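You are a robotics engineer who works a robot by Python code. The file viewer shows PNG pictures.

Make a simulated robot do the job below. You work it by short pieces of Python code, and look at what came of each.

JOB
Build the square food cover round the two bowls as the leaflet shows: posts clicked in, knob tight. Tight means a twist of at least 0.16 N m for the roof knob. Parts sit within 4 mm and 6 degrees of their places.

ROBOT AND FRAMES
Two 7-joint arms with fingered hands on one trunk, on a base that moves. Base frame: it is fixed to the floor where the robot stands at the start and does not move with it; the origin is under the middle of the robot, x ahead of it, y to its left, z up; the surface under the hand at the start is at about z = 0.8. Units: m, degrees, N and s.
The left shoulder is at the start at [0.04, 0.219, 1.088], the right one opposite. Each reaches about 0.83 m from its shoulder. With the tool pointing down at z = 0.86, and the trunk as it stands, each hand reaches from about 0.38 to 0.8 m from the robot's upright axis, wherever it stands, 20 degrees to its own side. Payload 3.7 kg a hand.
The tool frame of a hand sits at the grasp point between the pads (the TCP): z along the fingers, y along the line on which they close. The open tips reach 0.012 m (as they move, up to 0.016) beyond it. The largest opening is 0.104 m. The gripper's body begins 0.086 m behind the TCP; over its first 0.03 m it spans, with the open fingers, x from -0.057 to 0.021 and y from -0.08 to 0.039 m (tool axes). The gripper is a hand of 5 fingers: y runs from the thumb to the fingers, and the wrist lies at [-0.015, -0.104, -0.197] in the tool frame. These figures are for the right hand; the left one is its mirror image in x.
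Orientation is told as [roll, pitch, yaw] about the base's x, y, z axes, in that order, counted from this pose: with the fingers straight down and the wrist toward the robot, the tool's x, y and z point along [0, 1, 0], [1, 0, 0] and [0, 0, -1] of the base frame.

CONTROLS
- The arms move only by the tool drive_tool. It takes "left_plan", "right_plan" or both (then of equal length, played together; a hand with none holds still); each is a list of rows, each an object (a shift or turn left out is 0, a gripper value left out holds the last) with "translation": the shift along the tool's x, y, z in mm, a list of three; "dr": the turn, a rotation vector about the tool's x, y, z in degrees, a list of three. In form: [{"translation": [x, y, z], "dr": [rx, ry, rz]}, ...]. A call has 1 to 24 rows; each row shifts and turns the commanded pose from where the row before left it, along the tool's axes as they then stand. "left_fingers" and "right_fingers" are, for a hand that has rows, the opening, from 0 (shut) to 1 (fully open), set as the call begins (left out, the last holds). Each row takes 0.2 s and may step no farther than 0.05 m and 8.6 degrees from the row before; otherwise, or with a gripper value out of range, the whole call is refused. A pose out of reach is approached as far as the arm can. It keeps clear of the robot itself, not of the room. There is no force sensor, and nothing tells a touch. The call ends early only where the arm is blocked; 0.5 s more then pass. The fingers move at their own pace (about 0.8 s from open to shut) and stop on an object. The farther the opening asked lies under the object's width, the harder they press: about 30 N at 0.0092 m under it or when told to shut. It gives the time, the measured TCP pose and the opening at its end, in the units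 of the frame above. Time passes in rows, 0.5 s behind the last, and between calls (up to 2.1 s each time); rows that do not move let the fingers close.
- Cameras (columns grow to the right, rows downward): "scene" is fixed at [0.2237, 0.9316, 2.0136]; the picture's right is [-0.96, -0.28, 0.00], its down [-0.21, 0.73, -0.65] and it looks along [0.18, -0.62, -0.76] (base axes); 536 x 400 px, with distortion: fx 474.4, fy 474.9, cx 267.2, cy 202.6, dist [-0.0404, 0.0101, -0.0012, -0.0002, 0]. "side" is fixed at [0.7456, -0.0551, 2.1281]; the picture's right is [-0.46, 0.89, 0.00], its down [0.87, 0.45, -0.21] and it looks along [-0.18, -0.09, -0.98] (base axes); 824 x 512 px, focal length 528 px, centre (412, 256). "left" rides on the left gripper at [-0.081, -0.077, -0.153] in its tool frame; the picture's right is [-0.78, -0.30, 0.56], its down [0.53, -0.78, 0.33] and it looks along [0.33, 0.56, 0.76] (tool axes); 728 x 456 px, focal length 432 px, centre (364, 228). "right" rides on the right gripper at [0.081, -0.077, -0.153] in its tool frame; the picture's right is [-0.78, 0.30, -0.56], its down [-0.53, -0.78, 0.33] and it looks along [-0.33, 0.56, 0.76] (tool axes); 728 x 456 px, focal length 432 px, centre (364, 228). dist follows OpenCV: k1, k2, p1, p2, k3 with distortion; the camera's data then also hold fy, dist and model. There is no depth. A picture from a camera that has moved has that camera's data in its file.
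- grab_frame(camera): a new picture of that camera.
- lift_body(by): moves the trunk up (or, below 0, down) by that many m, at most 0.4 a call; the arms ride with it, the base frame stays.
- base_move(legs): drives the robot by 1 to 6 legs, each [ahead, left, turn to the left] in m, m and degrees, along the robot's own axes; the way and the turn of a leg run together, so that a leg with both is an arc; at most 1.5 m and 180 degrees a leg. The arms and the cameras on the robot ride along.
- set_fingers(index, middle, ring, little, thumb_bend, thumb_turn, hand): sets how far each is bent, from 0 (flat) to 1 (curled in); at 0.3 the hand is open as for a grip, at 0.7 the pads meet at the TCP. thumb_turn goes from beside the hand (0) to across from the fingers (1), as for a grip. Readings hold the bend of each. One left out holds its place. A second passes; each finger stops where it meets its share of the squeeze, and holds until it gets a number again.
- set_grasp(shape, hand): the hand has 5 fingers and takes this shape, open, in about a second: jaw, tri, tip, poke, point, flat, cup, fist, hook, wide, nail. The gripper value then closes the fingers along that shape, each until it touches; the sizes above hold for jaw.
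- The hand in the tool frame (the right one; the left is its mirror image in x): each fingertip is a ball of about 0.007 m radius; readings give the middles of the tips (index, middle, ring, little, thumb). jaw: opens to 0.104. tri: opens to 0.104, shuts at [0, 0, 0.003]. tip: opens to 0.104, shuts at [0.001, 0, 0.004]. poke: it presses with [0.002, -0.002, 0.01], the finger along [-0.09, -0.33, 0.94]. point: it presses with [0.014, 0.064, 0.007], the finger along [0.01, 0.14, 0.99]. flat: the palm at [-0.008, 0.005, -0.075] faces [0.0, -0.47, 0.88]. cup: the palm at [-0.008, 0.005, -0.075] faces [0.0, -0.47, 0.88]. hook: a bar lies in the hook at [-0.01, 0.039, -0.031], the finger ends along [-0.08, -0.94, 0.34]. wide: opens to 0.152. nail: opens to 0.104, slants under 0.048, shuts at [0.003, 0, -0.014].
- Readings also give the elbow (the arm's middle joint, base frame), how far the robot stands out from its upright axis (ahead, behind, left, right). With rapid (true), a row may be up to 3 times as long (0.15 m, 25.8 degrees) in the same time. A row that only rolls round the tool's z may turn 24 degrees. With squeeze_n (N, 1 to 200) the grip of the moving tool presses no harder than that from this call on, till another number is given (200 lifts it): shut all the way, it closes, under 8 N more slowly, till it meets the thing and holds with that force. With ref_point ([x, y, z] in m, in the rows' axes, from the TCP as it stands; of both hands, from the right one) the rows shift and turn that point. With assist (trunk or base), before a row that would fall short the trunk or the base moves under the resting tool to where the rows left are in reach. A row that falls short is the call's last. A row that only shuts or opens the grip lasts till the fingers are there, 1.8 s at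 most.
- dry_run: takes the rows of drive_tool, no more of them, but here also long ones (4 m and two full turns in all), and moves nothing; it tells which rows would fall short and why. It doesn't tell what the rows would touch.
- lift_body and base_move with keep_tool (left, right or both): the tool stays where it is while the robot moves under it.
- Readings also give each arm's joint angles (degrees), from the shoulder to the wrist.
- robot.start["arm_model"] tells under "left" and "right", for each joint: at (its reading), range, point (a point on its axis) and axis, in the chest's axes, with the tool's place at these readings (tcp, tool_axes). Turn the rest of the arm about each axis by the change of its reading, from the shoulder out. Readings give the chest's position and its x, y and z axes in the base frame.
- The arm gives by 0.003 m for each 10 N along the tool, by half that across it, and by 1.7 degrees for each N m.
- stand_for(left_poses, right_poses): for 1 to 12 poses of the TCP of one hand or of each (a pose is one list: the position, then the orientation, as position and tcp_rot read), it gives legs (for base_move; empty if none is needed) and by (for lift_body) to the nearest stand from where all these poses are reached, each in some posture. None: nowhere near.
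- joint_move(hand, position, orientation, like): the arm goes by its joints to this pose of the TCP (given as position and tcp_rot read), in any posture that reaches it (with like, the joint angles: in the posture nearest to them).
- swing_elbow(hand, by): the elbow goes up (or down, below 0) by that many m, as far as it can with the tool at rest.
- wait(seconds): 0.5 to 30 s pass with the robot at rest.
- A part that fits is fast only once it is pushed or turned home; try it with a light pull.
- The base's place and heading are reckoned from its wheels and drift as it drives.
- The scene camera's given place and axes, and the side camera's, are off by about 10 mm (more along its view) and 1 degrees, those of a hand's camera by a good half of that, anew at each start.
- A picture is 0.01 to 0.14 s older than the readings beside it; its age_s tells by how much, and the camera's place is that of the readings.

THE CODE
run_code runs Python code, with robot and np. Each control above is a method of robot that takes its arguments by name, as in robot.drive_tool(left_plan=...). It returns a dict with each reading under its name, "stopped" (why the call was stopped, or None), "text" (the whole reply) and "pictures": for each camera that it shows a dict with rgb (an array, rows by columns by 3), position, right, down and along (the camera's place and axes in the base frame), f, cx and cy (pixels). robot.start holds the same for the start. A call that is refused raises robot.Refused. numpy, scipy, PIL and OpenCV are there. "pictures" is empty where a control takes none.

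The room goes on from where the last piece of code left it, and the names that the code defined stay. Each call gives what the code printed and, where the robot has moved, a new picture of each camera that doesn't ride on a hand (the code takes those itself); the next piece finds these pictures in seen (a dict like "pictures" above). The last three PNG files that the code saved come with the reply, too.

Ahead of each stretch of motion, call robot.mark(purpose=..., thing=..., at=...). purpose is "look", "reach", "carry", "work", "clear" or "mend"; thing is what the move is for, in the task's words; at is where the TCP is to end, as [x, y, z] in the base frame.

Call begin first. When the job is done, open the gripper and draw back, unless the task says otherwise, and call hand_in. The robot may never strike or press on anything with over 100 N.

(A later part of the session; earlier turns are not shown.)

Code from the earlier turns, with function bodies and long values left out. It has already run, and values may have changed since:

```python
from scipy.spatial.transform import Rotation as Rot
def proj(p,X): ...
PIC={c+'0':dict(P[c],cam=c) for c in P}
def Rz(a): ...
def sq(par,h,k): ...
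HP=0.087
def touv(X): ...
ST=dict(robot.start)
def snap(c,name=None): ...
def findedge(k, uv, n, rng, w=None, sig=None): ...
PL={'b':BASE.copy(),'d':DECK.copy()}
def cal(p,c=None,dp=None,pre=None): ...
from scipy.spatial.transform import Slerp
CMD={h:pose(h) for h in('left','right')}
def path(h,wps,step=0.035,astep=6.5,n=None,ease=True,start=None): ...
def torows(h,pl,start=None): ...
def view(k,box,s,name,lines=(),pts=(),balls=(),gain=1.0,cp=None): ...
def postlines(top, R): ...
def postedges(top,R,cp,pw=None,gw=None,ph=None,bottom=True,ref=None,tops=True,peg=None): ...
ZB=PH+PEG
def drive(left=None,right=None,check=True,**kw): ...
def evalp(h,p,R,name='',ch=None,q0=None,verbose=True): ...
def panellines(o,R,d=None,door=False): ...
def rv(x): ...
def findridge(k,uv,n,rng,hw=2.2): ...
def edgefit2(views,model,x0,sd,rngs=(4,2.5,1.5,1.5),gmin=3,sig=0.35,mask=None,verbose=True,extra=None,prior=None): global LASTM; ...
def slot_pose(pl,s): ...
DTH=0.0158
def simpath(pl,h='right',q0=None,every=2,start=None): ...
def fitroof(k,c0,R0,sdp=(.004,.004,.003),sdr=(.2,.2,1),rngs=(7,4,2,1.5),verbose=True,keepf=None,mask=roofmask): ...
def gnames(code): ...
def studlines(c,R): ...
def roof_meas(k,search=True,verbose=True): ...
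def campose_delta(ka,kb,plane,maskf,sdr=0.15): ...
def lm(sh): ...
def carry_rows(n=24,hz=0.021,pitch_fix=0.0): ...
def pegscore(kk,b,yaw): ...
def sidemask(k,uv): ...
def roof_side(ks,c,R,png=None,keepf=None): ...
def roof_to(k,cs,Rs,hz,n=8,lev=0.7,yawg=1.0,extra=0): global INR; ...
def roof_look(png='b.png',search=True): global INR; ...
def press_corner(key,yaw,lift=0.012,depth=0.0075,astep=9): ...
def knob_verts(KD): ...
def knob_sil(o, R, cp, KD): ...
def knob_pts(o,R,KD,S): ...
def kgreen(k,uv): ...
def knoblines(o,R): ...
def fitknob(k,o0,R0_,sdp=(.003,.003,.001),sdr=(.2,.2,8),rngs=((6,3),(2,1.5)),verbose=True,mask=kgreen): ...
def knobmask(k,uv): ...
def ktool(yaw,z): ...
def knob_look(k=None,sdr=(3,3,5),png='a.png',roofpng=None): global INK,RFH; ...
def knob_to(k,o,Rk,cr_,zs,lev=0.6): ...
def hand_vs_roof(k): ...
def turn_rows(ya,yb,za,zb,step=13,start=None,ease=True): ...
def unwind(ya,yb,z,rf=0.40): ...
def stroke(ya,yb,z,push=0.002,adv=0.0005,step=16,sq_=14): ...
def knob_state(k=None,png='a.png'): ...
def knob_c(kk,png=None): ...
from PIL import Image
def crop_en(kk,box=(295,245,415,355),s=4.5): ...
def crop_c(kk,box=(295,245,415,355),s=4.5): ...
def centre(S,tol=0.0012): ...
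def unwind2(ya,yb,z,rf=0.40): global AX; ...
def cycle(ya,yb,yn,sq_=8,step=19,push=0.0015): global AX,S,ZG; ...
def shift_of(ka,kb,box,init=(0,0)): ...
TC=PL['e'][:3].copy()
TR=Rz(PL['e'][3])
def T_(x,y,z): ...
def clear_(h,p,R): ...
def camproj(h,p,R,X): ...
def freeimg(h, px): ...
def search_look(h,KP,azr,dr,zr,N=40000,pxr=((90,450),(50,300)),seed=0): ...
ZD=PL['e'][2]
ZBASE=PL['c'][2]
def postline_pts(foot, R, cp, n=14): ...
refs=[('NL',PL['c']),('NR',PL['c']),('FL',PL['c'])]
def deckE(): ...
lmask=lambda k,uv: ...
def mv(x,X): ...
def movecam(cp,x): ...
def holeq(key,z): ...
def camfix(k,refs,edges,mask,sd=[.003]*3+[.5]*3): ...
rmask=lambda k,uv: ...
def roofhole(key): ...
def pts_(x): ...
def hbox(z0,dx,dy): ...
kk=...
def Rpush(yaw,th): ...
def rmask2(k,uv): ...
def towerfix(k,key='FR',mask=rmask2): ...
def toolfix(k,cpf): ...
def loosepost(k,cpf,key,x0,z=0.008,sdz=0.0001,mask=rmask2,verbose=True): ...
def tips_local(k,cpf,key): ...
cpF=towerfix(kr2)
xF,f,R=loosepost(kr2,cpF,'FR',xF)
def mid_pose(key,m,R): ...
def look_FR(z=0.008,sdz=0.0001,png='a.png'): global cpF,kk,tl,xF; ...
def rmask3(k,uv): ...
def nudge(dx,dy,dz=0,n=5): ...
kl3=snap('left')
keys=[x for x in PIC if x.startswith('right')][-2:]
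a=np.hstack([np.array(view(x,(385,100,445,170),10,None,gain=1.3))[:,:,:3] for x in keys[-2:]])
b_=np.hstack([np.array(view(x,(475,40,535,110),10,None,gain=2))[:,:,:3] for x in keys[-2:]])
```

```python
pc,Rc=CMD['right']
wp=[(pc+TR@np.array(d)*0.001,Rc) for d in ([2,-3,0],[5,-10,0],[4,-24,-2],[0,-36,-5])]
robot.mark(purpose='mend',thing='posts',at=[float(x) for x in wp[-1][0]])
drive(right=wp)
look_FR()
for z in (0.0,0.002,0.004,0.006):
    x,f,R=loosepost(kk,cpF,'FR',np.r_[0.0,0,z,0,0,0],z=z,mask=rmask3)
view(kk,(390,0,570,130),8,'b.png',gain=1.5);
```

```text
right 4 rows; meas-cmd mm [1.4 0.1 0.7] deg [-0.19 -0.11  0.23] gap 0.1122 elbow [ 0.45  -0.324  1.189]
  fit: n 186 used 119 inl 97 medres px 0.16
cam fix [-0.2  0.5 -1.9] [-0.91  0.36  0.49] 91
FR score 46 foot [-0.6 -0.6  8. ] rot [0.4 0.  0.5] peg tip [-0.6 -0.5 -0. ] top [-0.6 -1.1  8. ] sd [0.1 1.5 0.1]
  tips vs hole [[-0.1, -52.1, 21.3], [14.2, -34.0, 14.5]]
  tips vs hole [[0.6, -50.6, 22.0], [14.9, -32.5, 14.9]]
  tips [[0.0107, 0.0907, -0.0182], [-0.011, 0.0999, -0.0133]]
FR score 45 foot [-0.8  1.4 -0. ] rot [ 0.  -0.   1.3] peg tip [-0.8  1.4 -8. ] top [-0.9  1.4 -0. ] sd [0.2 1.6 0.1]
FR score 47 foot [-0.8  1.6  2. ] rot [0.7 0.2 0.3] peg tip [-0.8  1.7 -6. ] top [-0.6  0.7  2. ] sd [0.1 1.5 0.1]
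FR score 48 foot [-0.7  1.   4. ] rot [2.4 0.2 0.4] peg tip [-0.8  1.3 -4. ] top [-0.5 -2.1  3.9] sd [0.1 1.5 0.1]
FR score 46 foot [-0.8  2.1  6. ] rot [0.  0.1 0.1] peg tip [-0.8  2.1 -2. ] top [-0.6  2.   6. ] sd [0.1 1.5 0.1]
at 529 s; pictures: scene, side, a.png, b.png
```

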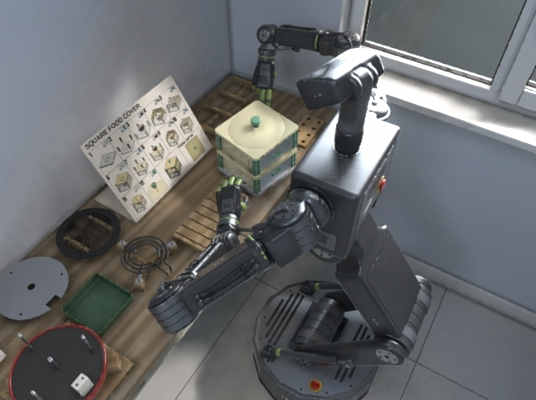

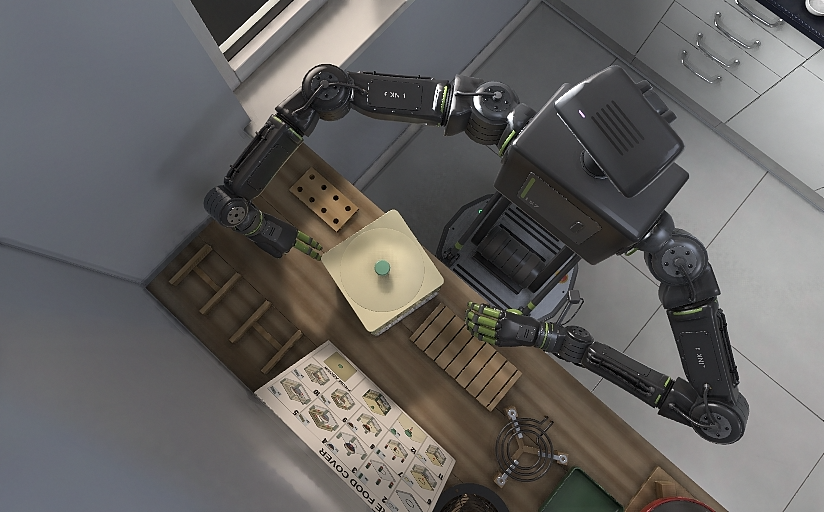

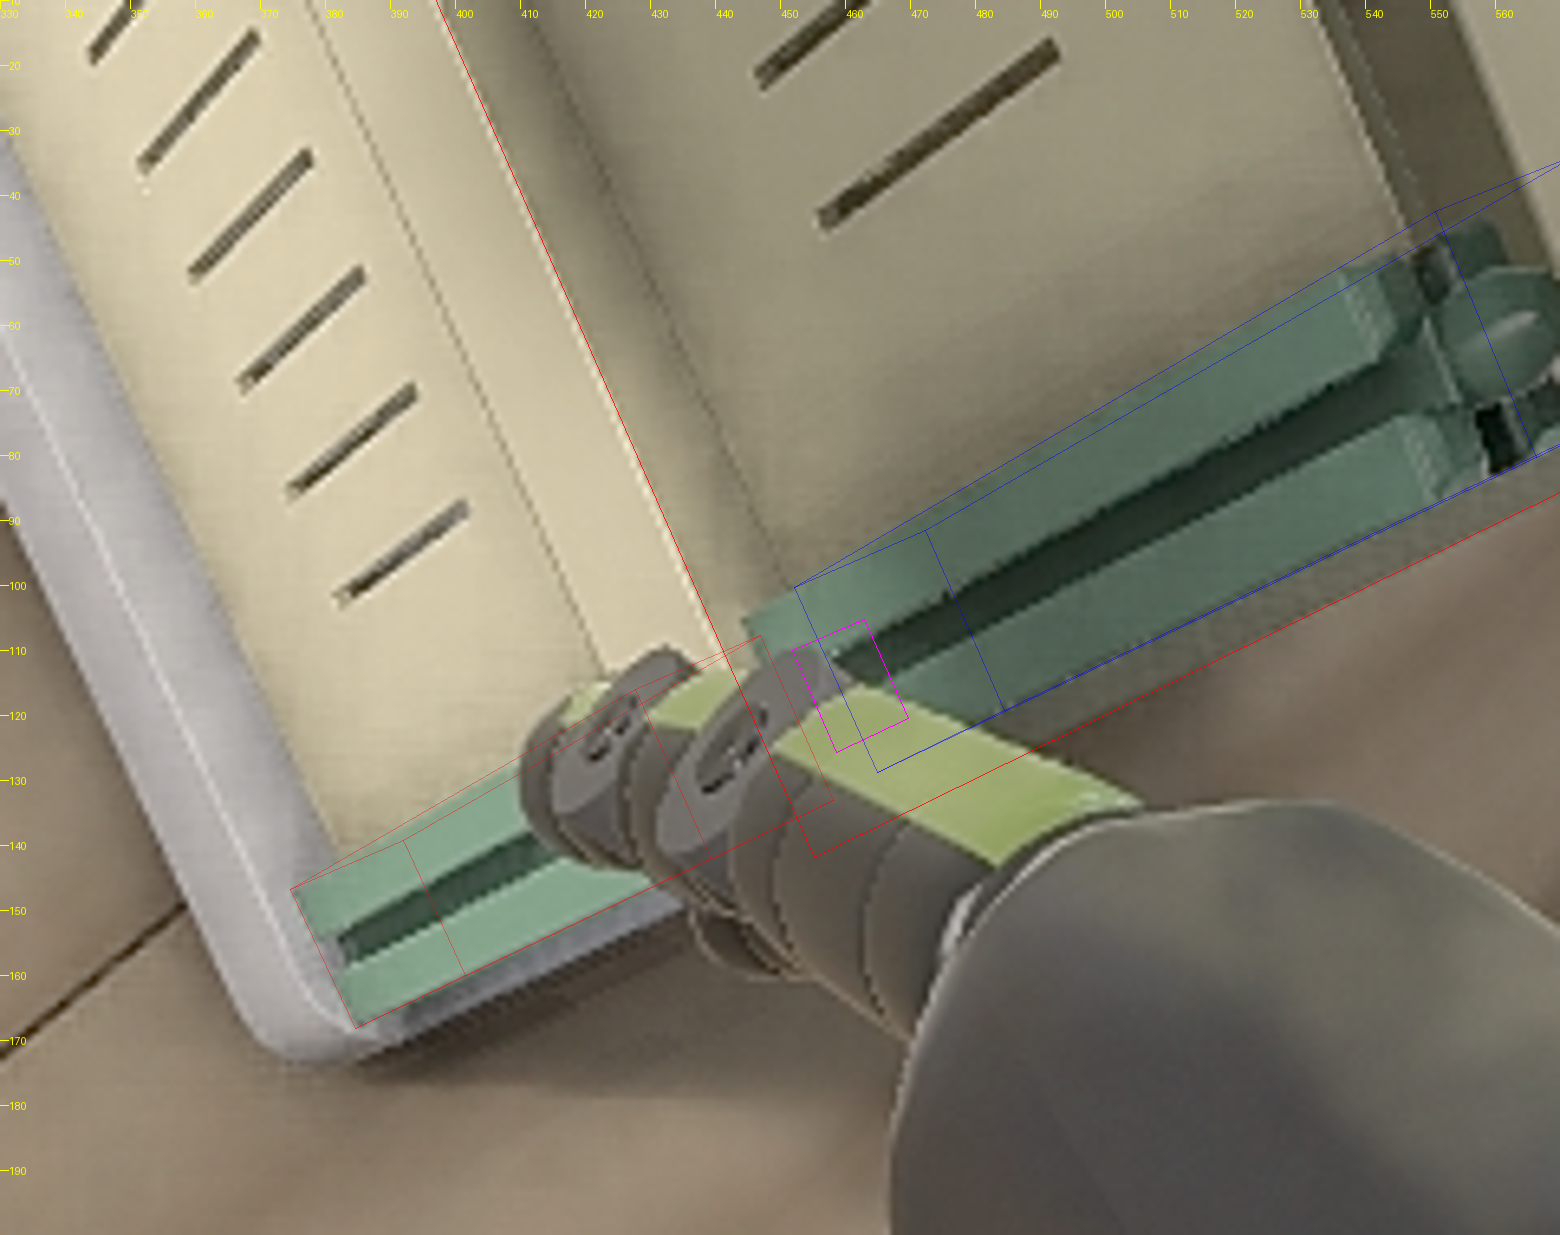

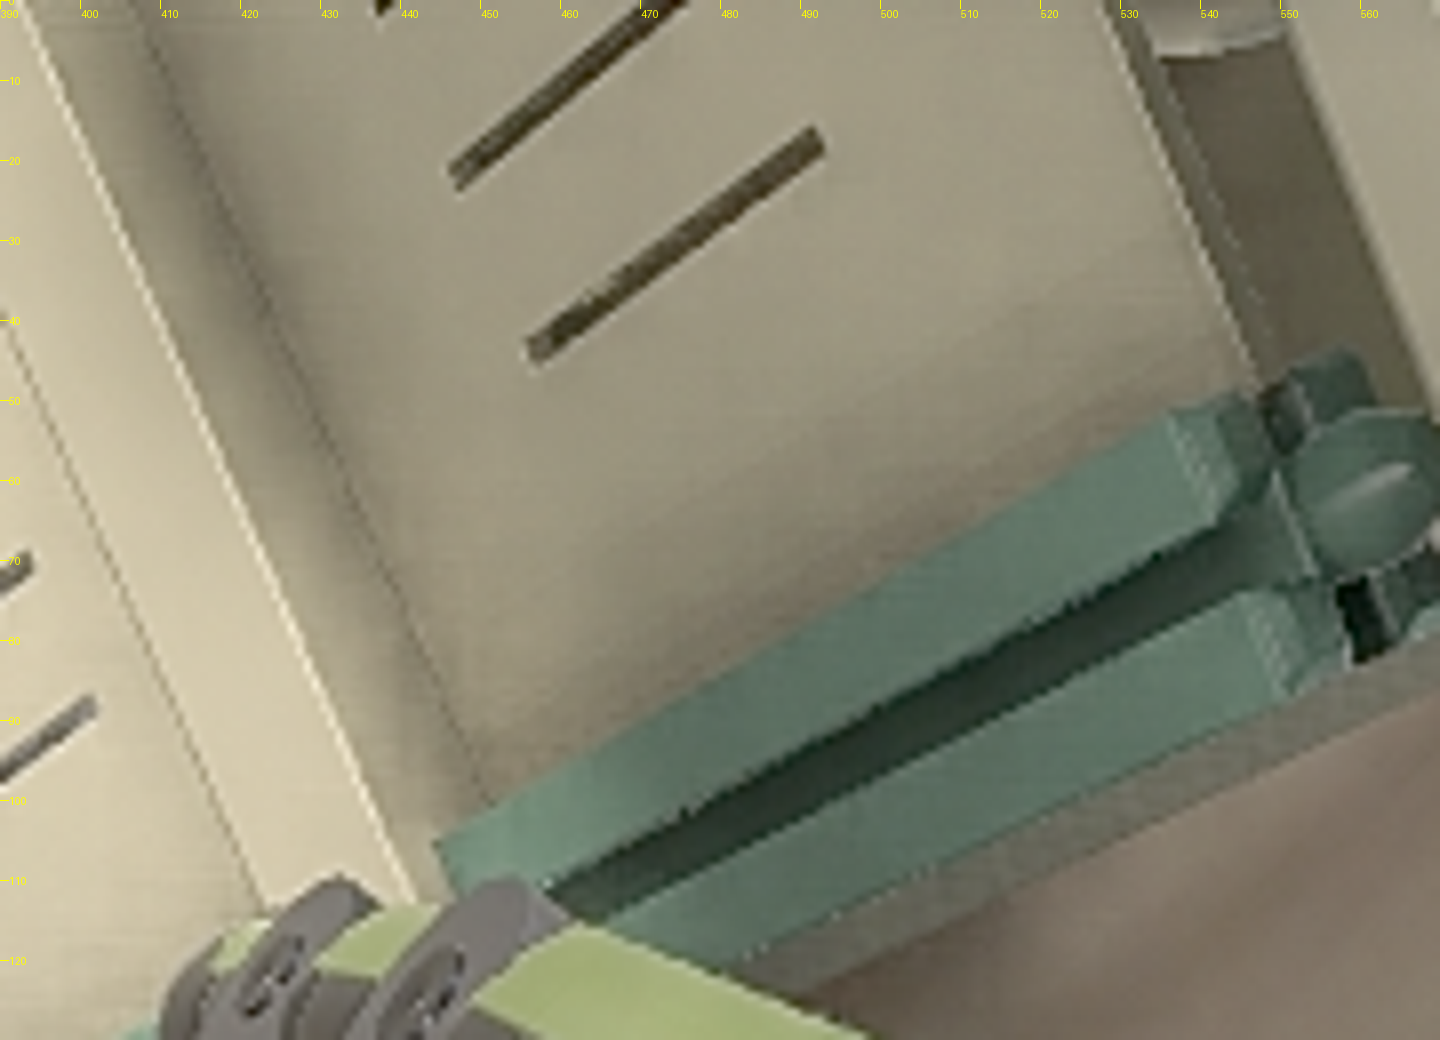

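```python
bNR=sq(PL['e'],HP,'NR'); TM=np.array([-0.0112,0.099,-0.0127])
for yaw in (61,70,50):
  for th in (-15,-8):
    R=Rpush(yaw,th); p=bNR+TR@[0,-0.005-0.016-0.028,0.024]-R@TM
    q,e,m=evalp('right',p,R,f'{yaw} {th}'); print('   ',touv(p).round(3),np.round(clear_('right',p,R),3),camproj('right',p,R,np.array([bNR+TR@[0,-0.01,z] for z in (0,0.08)]+[T_(-HP,0.078,0.91),T_(-HP,0.078,0.97)]))[0].round().tolist())
RP=Rpush(61,-10); p=bNR+TR@[0,-0.005-0.016-0.028,0.024]-RP@TM
pc,Rc=CMD['right']
pl=path('right',[(0.5*(pc+p)+TR@[0,-0.008,0.0],Slerp([0,1],Rot.from_matrix([Rc,RP]))(0.5).as_matrix()),(p,RP)],step=0.035,astep=6.5)
print(robot.dry_run(right_plan=torows('right',pl))['text'].split('\n')[0])
print([((a+b@TM-TC)@TR*1000).round().tolist() for a,b in pl]); simpath(pl,every=2);
```

```text
right 61 -15     e=  0.0 margin   19 (J4) [ 101  109 -100  125  106  -81  -59] elbow [ 0.18 -0.37  1.15] wrist [ 0.47 -0.3   1.16]
    [ 0.468 -0.253  0.943] [0.069 0.087 0.102] [[446.0, 115.0], [555.0, 54.0], [534.0, -61.0], [611.0, -128.0]]
right 61 -8      e=  0.0 margin   22 (J4) [  97  111 -101  122  112  -76  -68] elbow [ 0.17 -0.37  1.15] wrist [ 0.46 -0.33  1.14]
    [ 0.468 -0.254  0.931] [0.076 0.08  0.075] [[440.0, 122.0], [550.0, 50.0], [507.0, -35.0], [575.0, -99.0]]
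right 70 -15     e=  0.0 margin   22 (J4) [ 93 104 -95 122 109 -81 -69] elbow [ 0.21 -0.38  1.16] wrist [ 0.49 -0.31  1.16]
    [ 0.483 -0.258  0.943] [0.061 0.087 0.097] [[453.0, 122.0], [563.0, 64.0], [561.0, -26.0], [640.0, -85.0]]
right 70 -8      e=  0.0 margin   27 (J4) [  98  106 -102  117  114  -79  -76] elbow [ 0.2  -0.38  1.16] wrist [ 0.49 -0.34  1.14]
    [ 0.483 -0.258  0.931] [0.068 0.08  0.069] [[446.0, 128.0], [558.0, 59.0], [533.0, -3.0], [604.0, -60.0]]
right 50 -15     e=  0.0 margin   13 (J4) [100 114 -99 131 104 -78 -48] elbow [ 0.16 -0.36  1.15] wrist [ 0.44 -0.3   1.16]
    [ 0.451 -0.245  0.943] [0.067 0.087 0.115] [[437.0, 109.0], [545.0, 45.0], [496.0, -101.0], [569.0, -180.0]]
right 50 -8      e=  0.0 margin   16 (J4) [ 82 116 -91 128 113 -65 -60] elbow [ 0.14 -0.36  1.19] wrist [ 0.43 -0.32  1.14]
    [ 0.45  -0.245  0.931] [0.074 0.08  0.089] [[431.0, 115.0], [540.0, 40.0], [470.0, -71.0], [536.0, -145.0]]
every row is in reach
[[89.0, -122.0, 15.0], [65.0, -126.0, 16.0], [40.0, -129.0, 18.0], [15.0, -131.0, 19.0], [-9.0, -133.0, 20.0], [-34.0, -135.0, 21.0], [-58.0, -136.0, 23.0], [-78.0, -136.0, 24.0], [-87.0, -136.0, 24.0]]
0 e 0.0 [  99   62 -108   67  120  -87 -104] tcp [ 0.693 -0.289  0.934] minz 0.913 cam [ 0.625 -0.346  1.101] wrist [ 0.72 -0.33  1.15] elbow [ 0.43 -0.34  1.19]
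2 e 0.0 [ 102   76 -108   86  117  -83  -90] tcp [ 0.629 -0.285  0.934] minz 0.914 cam [ 0.553 -0.334  1.1  ] wrist [ 0.65 -0.34  1.15] elbow [ 0.36 -0.37  1.18]
4 e 0.0 [ 103   89 -107  102  114  -80  -79] tcp [ 0.566 -0.276  0.934] minz 0.915 cam [ 0.483 -0.318  1.099] wrist [ 0.58 -0.34  1.15] elbow [ 0.29 -0.38  1.17]
6 e 0.0 [ 103  103 -105  116  111  -79  -69] tcp [ 0.503 -0.263  0.934] minz 0.916 cam [ 0.415 -0.296  1.099] wrist [ 0.51 -0.33  1.15] elbow [ 0.22 -0.38  1.15]
8 e 0.0 [ 103  111 -104  123  110  -79  -65] tcp [ 0.468 -0.254  0.934] minz 0.917 cam [ 0.377 -0.281  1.099] wrist [ 0.47 -0.32  1.15] elbow [ 0.18 -0.37  1.14]
at 529 s; pictures: scene, side
```

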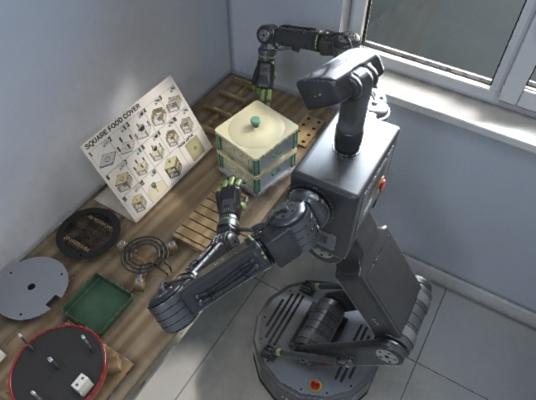

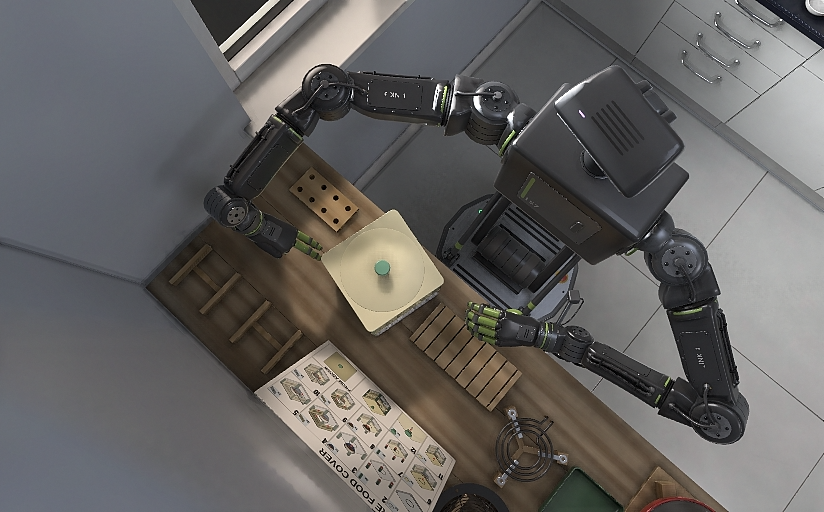

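```python
RP=Rpush(72,-2); p=bNR+TR@[0,-0.005-0.016-0.028,0.024]-RP@TM
print(camproj('right',p,RP,np.array([bNR+TR@[0,-0.01,z] for z in (0,0.08)]+[T_(-HP,0.078,0.91),T_(-HP,0.078,0.97)]))[0].round().tolist(),np.round(clear_('right',p,RP),3)); evalp('right',p,RP)
pl=path('right',[(0.5*(pc+p)+TR@[0,-0.008,0.0],Slerp([0,1],Rot.from_matrix([Rc,RP]))(0.5).as_matrix()),(p,RP)],step=0.035,astep=6.5)
robot.mark(purpose='mend',thing='posts',at=[float(x) for x in p])
drive(right=pl)
kk=snap('right'); kl3=snap('left')
view(kk,(340,0,640,200),5,'a.png',gain=1.4); view(kl3,(400,80,680,330),5,'b.png',gain=1.4);
```

```text
[[443.0, 135.0], [554.0, 59.0], [516.0, 22.0], [581.0, -31.0]] [0.072 0.073 0.047]
right            e=  0.0 margin   32 (J4) [  97  105 -105  112  121  -78  -84] elbow [ 0.2  -0.38  1.16] wrist [ 0.5  -0.36  1.12]
right 8 rows; meas-cmd mm [-0.8  0.6 -1. ] deg [-0.28 -0.54  0.32] gap 0.1122 elbow [ 0.2   -0.377  1.144]
at 531 s; pictures: scene, side, a.png, b.png
```

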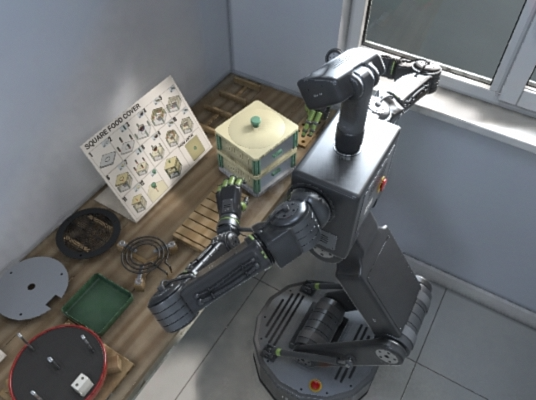

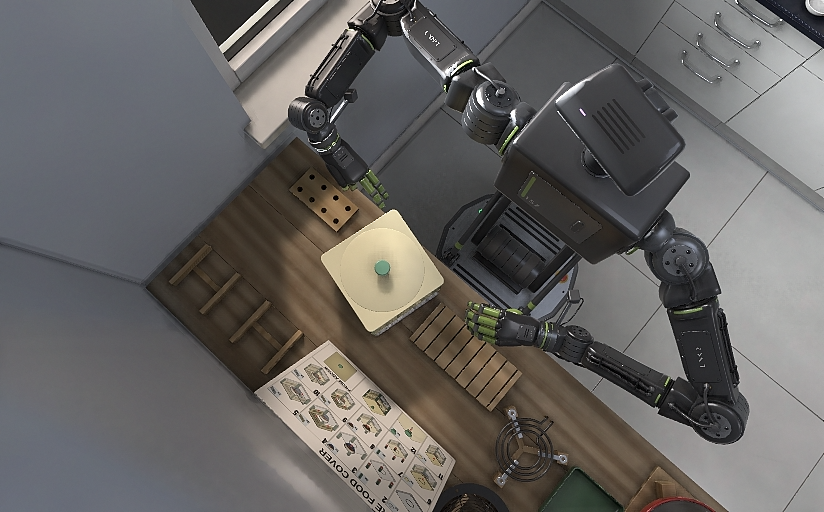

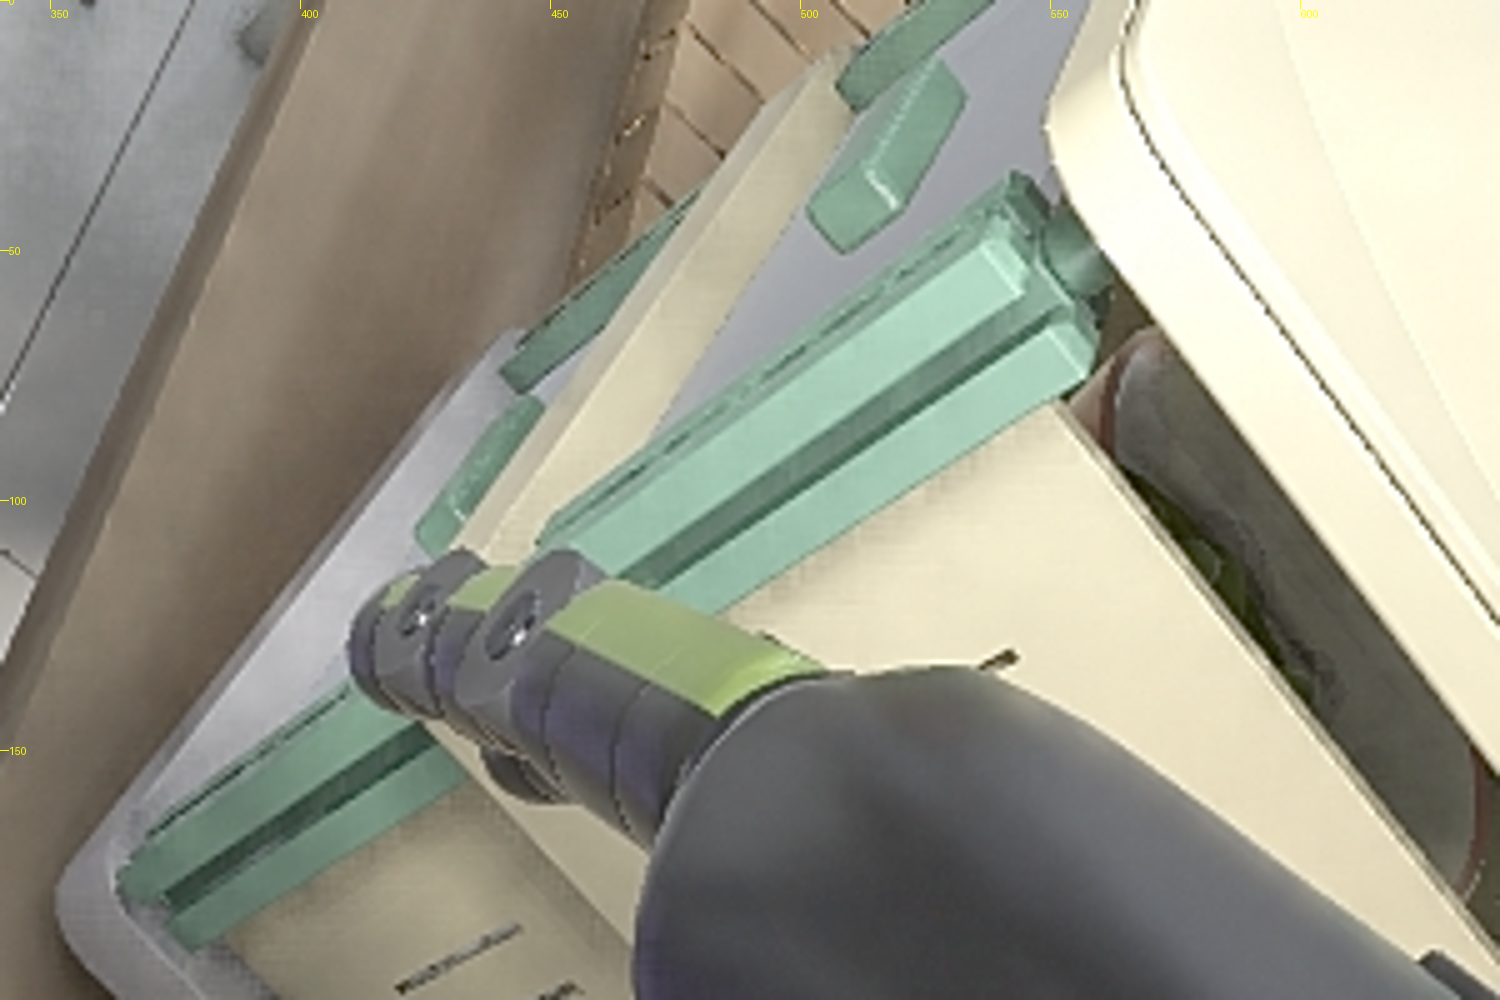

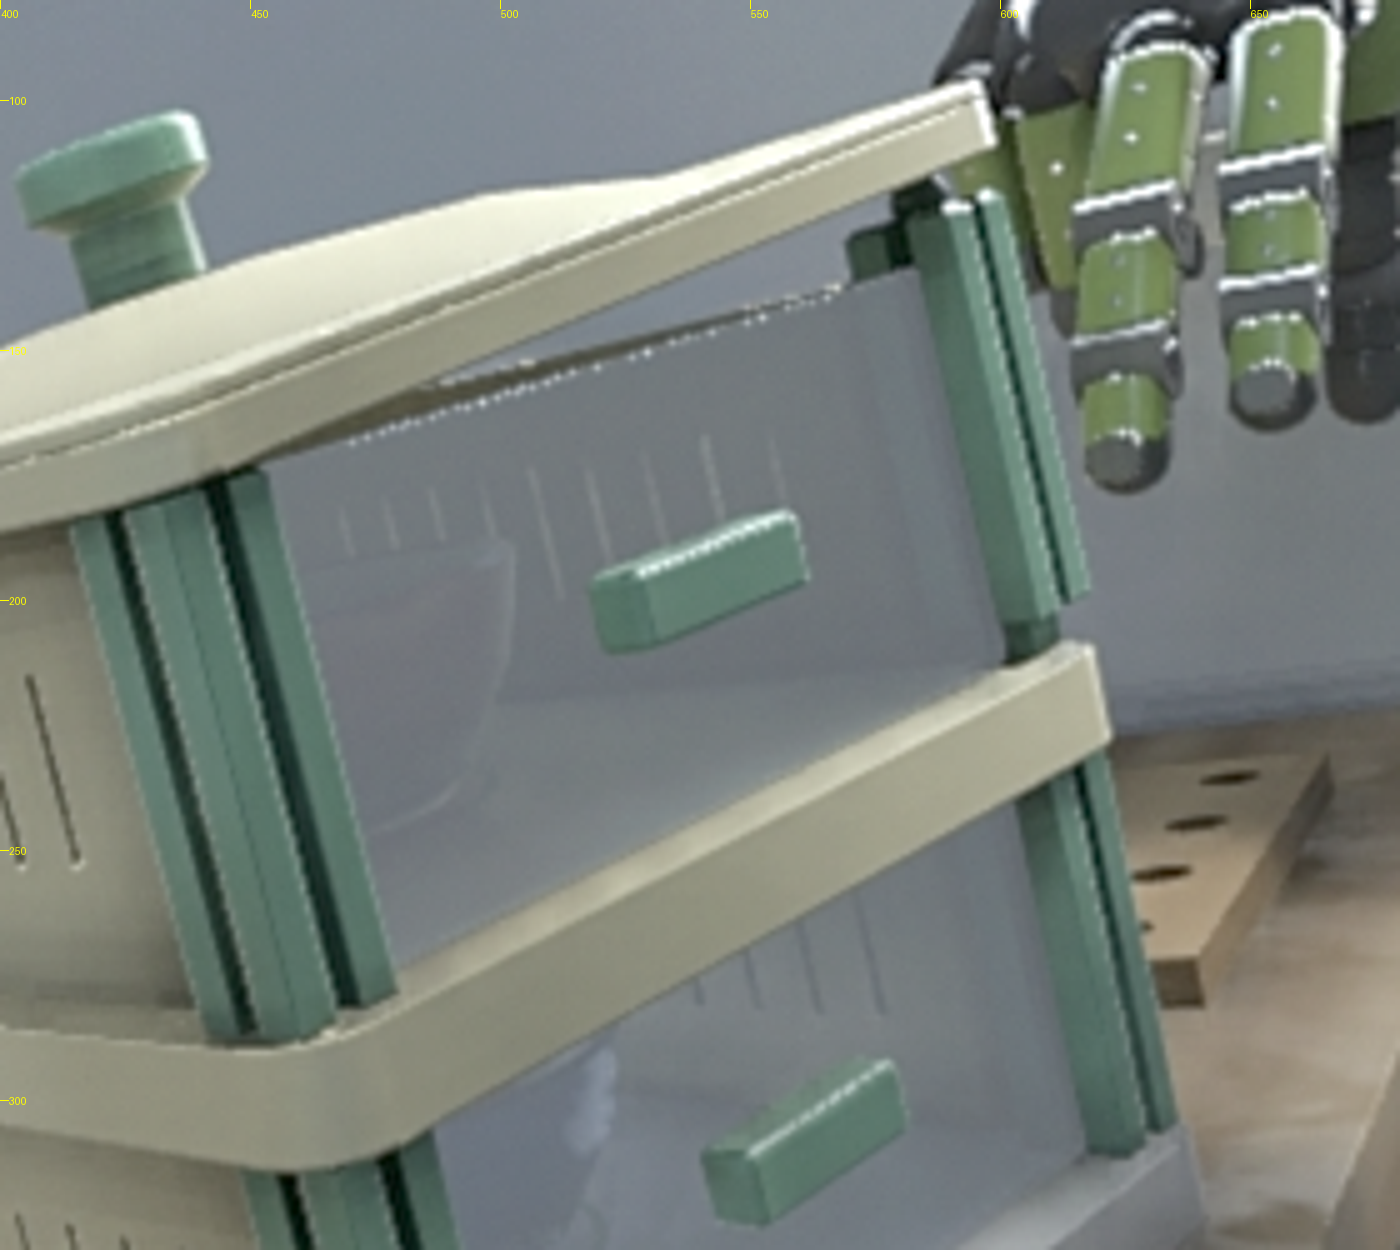

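```python
cpL=camfix(kl3,refs,[(-1,0,ZD,-0.088,0.088),(-1,0,ZD-DTH,-0.088,0.088),(0,1,ZD,-0.088,0.088),(0,1,ZD-DTH,-0.088,0.088)],lmask)
cpN=camfix(kk,[('NR',PL['c']),('NL',PL['c']),('NL',PL['e'])],[(0,-1,ZD-DTH,-0.088,0.0),(-1,0,ZD,-0.07,0.088),(-1,0,ZD-DTH,-0.07,0.088),(0,-1,ZBASE,-0.088,0.05),(-1,0,ZBASE,-0.088,0.088)],rmask3,sd=[.003]*3+[.4]*3)
def fitNR(views,x0,z=0.008,sdz=0.0003):
    b=bNR
    def ps(x): return b+TR@x[:3],TR@rv(x[3:])
    def m(x,k,cp):
        f,R=ps(x); X,D=postedges(f+R@[0,0,ZB],R,cp,tops=False,ref=(b+[0,0,ZB],TR)); return X,D,np.zeros(len(X),bool)
    mk_=lambda k,uv:(rmask3(k,uv) if k.startswith('right') else (uv[:,0]>583+(uv[:,1]-135)*0.22).astype(float))
    best=None
    for dx,dy in ((0,0),(0.001,-0.002),(-0.001,0.002),(0,-0.003),(0,0.003)):
        x,cv,sc=edgefit2(views,m,np.r_[x0[0]+dx,x0[1]+dy,z,x0[3:]],[.003,.003,sdz,2,2,2],rngs=(3,2,1.5,1.5),mask=mk_,verbose=False)
        if best is None or sc>best[0]: best=(sc,x,cv)
    sc,x,cv=best
    print('NR score',round(sc),'foot',(x[:3]*1000).round(1),'rot',x[3:].round(1),'peg tip',((x[:3]+rv(x[3:])@[0,0,-0.008])*1000).round(1),'top',((x[:3]+rv(x[3:])@[0,0,ZB]-[0,0,ZB])*1000).round(1),'sd',(cv[:3]*1000).round(1))
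    return (x,)+ps(x)
xN,f,R=fitNR([(kk,cpN),(kl3,cpL)],np.array([0.0005,-0.005,0.008,-3,0,0]))
tips_local(kk,cpN,'NR'); tips_local(kk,cal(PIC[kk]),'NR')
og,Rg=slot_pose(PL['e'],'F')
L=[(l,(255,0,0,100)) for key,pl_ in [('NR',PL['c']),('NL',PL['c']),('NL',PL['e'])] for l in postlines(sq(pl_,HP,key)+[0,0,ZB],Rz(pl_[3]))[1:]]+[(l,(0,0,255,120)) for l in postlines(f+R@[0,0,ZB],R)[1:]]+[(l,(255,0,255,120)) for l in panellines(og,Rg,door=True)]+[(l,(255,128,0,200)) for l in hbox(ZD,0,-0.005)]
a=np.array(view(kk,(430,0,570,115),7,None,gain=1.2,cp=cpN))[:,:,:3]; b_=np.array(view(kk,(430,0,570,115),7,None,lines=L,gain=1.2,cp=cpN))[:,:,:3]
Image.fromarray(np.vstack([a,b_])).save('a.png'); view(kl3,(500,100,660,240),8,'b.png',lines=L+[holeq('NR',ZD)],gain=1.4,cp=cpL);
```

```text
fit: n 492 used 373 inl 300 medres px 0.24
cam fix [-0.6  1.1  0.2] [ 0.37 -0.06  0.03] 265
  fit: n 436 used 298 inl 211 medres px 0.24
cam fix [-1.2 -0.1  1.9] [-0.59 -0.52  0.18] 204
NR score 145 foot [-1.  -5.3  8.1] rot [-1.1  0.4  0.6] peg tip [-1.  -5.4  0.1] top [-0.5 -3.8  8.1] sd [0.1 0.1 0.1]
  tips vs hole [[-20.6, -60.9, 28.0], [-1.1, -47.9, 22.8]]
  tips vs hole [[-21.5, -61.7, 29.2], [-1.9, -48.7, 24.2]]
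at 531 s; pictures: a.png, b.png
```

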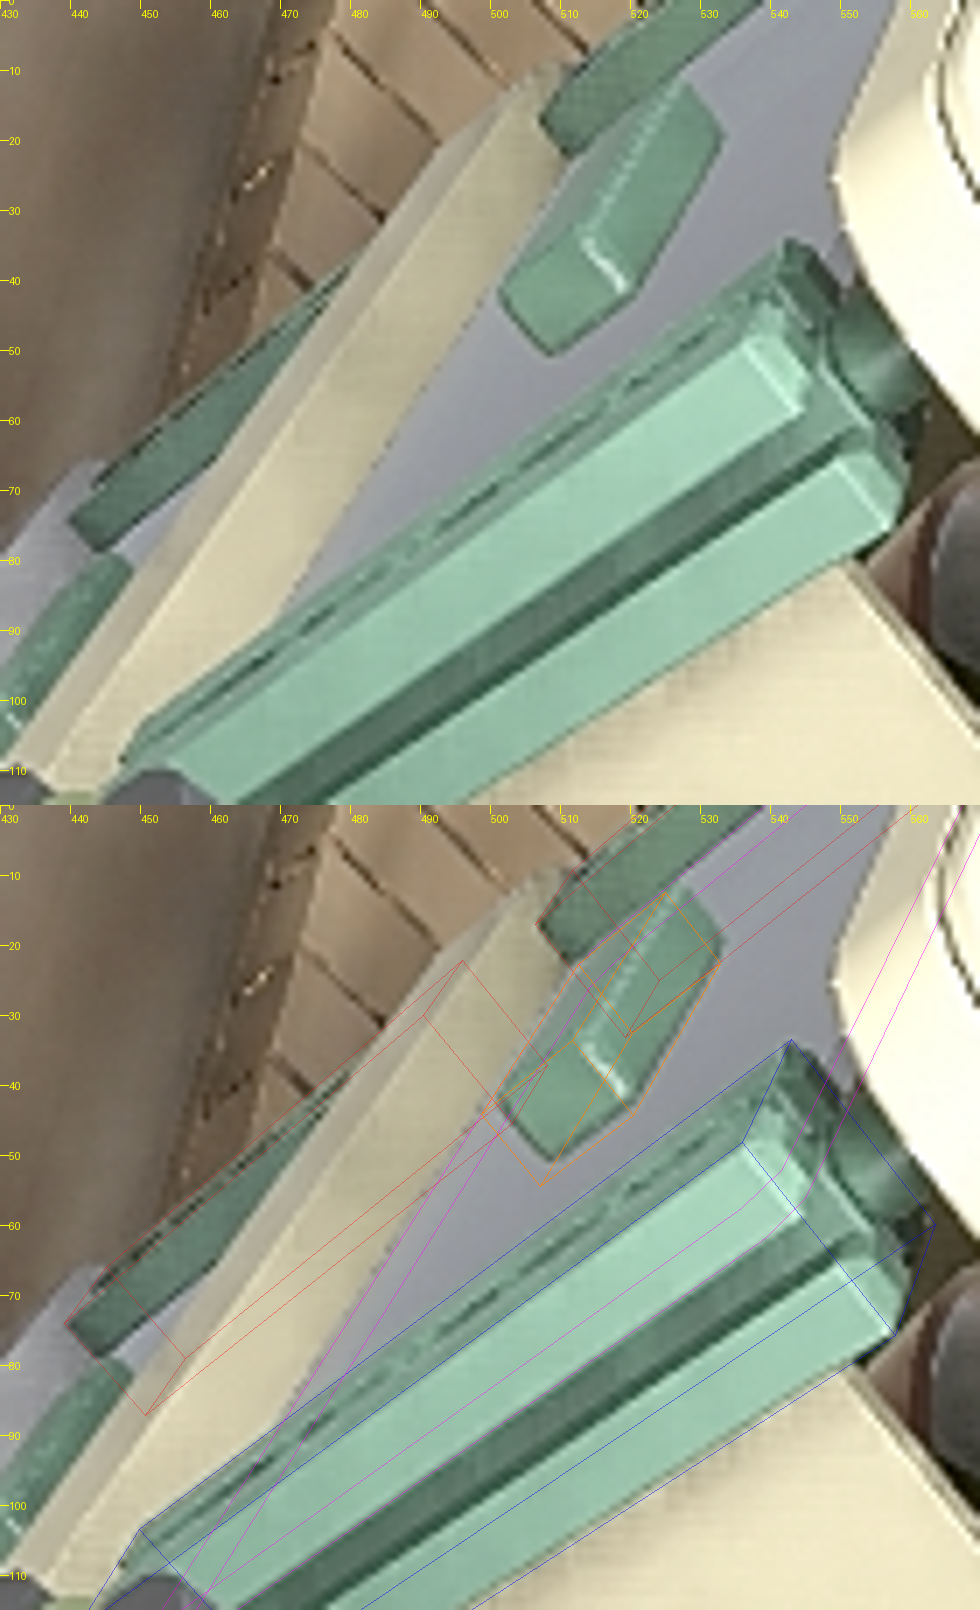

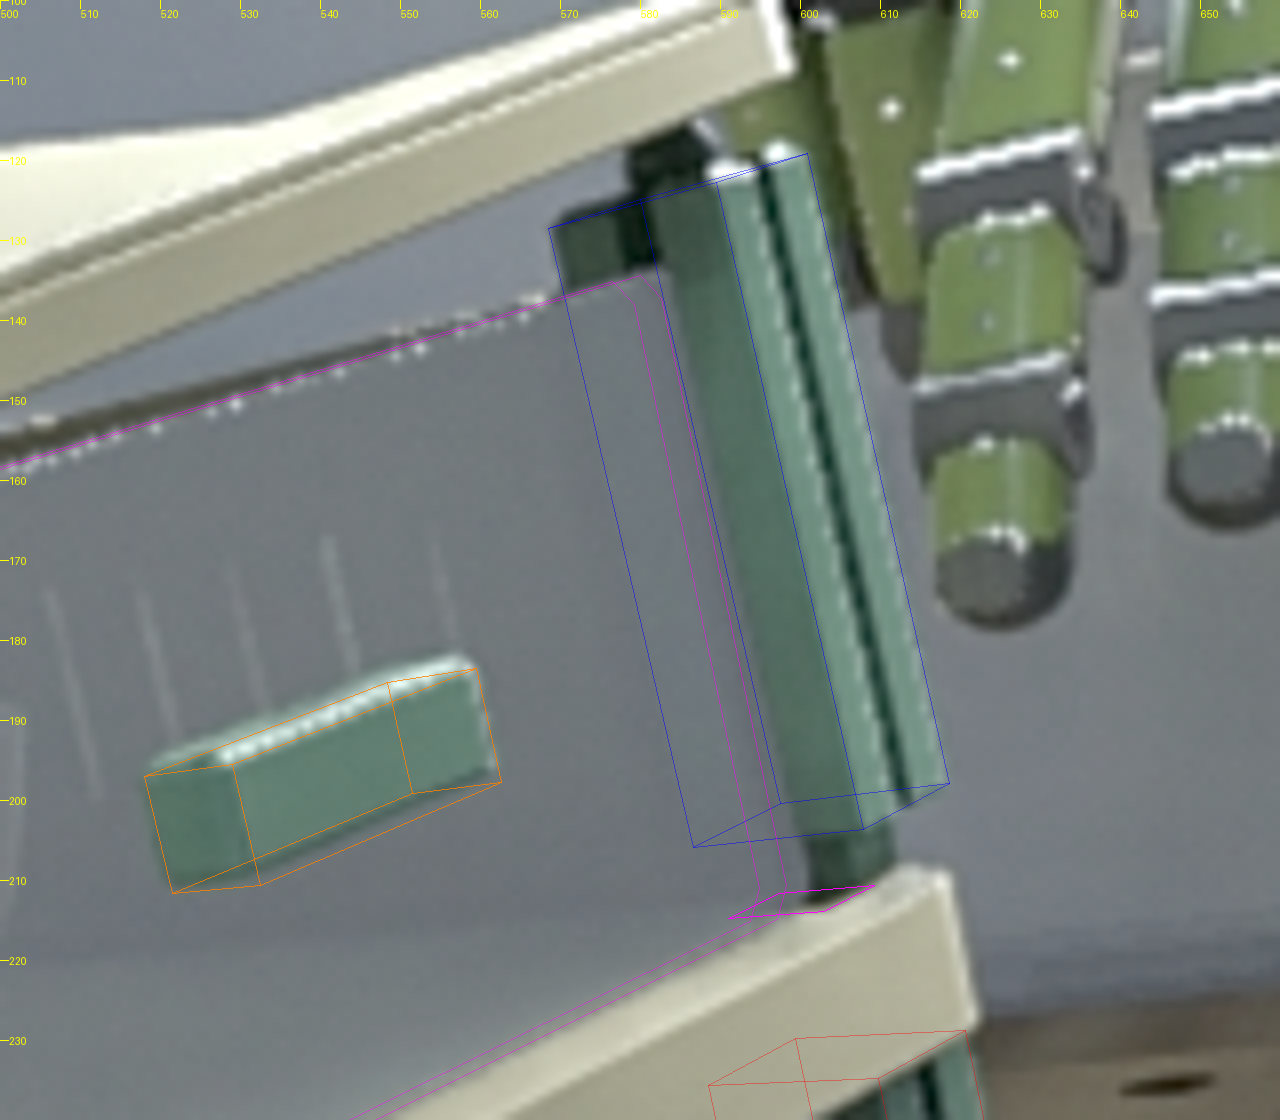

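```python
pc,Rc=CMD['right']
ds=[(0.2,9,1),(0.4,19,2),(0.5,24.5,2.5),(0.6,26.5,2.5),(0.8,28,2.5),(1.0,29.3,2.5),(1.3,30.5,2.3),(1.5,31.6,2)]
wp=[(pc+TR@np.array(d)*0.001,Rc) for d in ds]
robot.mark(purpose='mend',thing='posts',at=[float(x) for x in wp[-1][0]])
drive(right=wp)
def look_NR(z=0.008,sdz=0.003):
    global kk,kl3,cpL,cpN,xN
    kk=snap('right'); kl3=snap('left'); print(ST['right_fingertips'][:2])
    cpL=camfix(kl3,refs,[(-1,0,ZD,-0.088,0.088),(-1,0,ZD-DTH,-0.088,0.088),(0,1,ZD,-0.088,0.088),(0,1,ZD-DTH,-0.088,0.088)],lmask)
    cpN=camfix(kk,[('NR',PL['c']),('NL',PL['c']),('NL',PL['e'])],[(0,-1,ZD-DTH,-0.088,0.0),(-1,0,ZD,-0.07,0.088),(-1,0,ZD-DTH,-0.07,0.088),(0,-1,ZBASE,-0.088,0.05),(-1,0,ZBASE,-0.088,0.088)],rmask3,sd=[.003]*3+[.4]*3)
    xN,f,R=fitNR([(kk,cpN),(kl3,cpL)],np.array([0,-0.001,z,0,0,0]),z=z,sdz=sdz); tips_local(kk,cpN,'NR')
    L=[(l,(255,0,0,100)) for key,pl_ in [('NR',PL['c']),('NL',PL['c']),('NL',PL['e'])] for l in postlines(sq(pl_,HP,key)+[0,0,ZB],Rz(pl_[3]))[1:]]+[(l,(0,0,255,120)) for l in postlines(f+R@[0,0,ZB],R)[1:]]+[(l,(255,128,0,200)) for l in hbox(ZD,0,0)]
    view(kk,(340,0,600,200),5.5,'a.png',gain=1.2,lines=L,cp=cpN); view(kl3,(400,80,680,330),5,'b.png',lines=L+[holeq('NR',ZD)],gain=1.4,cp=cpL)
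look_NR()
```

```text
right 8 rows; meas-cmd mm [ 0.6  0.4 -1.8] deg [-0.28 -0.54  0.32] gap 0.1122 elbow [ 0.217 -0.382  1.15 ]
[[0.0107, 0.0907, -0.0182], [-0.0105, 0.0974, -0.0113]]
  fit: n 492 used 377 inl 299 medres px 0.23
cam fix [-0.5  1.1  0.2] [ 0.36 -0.04  0.03] 269
  fit: n 465 used 355 inl 262 medres px 0.3
cam fix [-1.3  0.3  2.6] [-0.36 -0.55  0.19] 240
NR score 98 foot [-0.8 -3.5  7.9] rot [-3.2  0.4  0.8] peg tip [-0.8 -3.9 -0.1] top [-0.3  0.8  7.8] sd [0.2 0.3 0.1]
  tips vs hole [[-18.7, -28.2, 29.4], [0.9, -17.9, 22.3]]
at 534 s; pictures: scene, side, a.png, b.png
```

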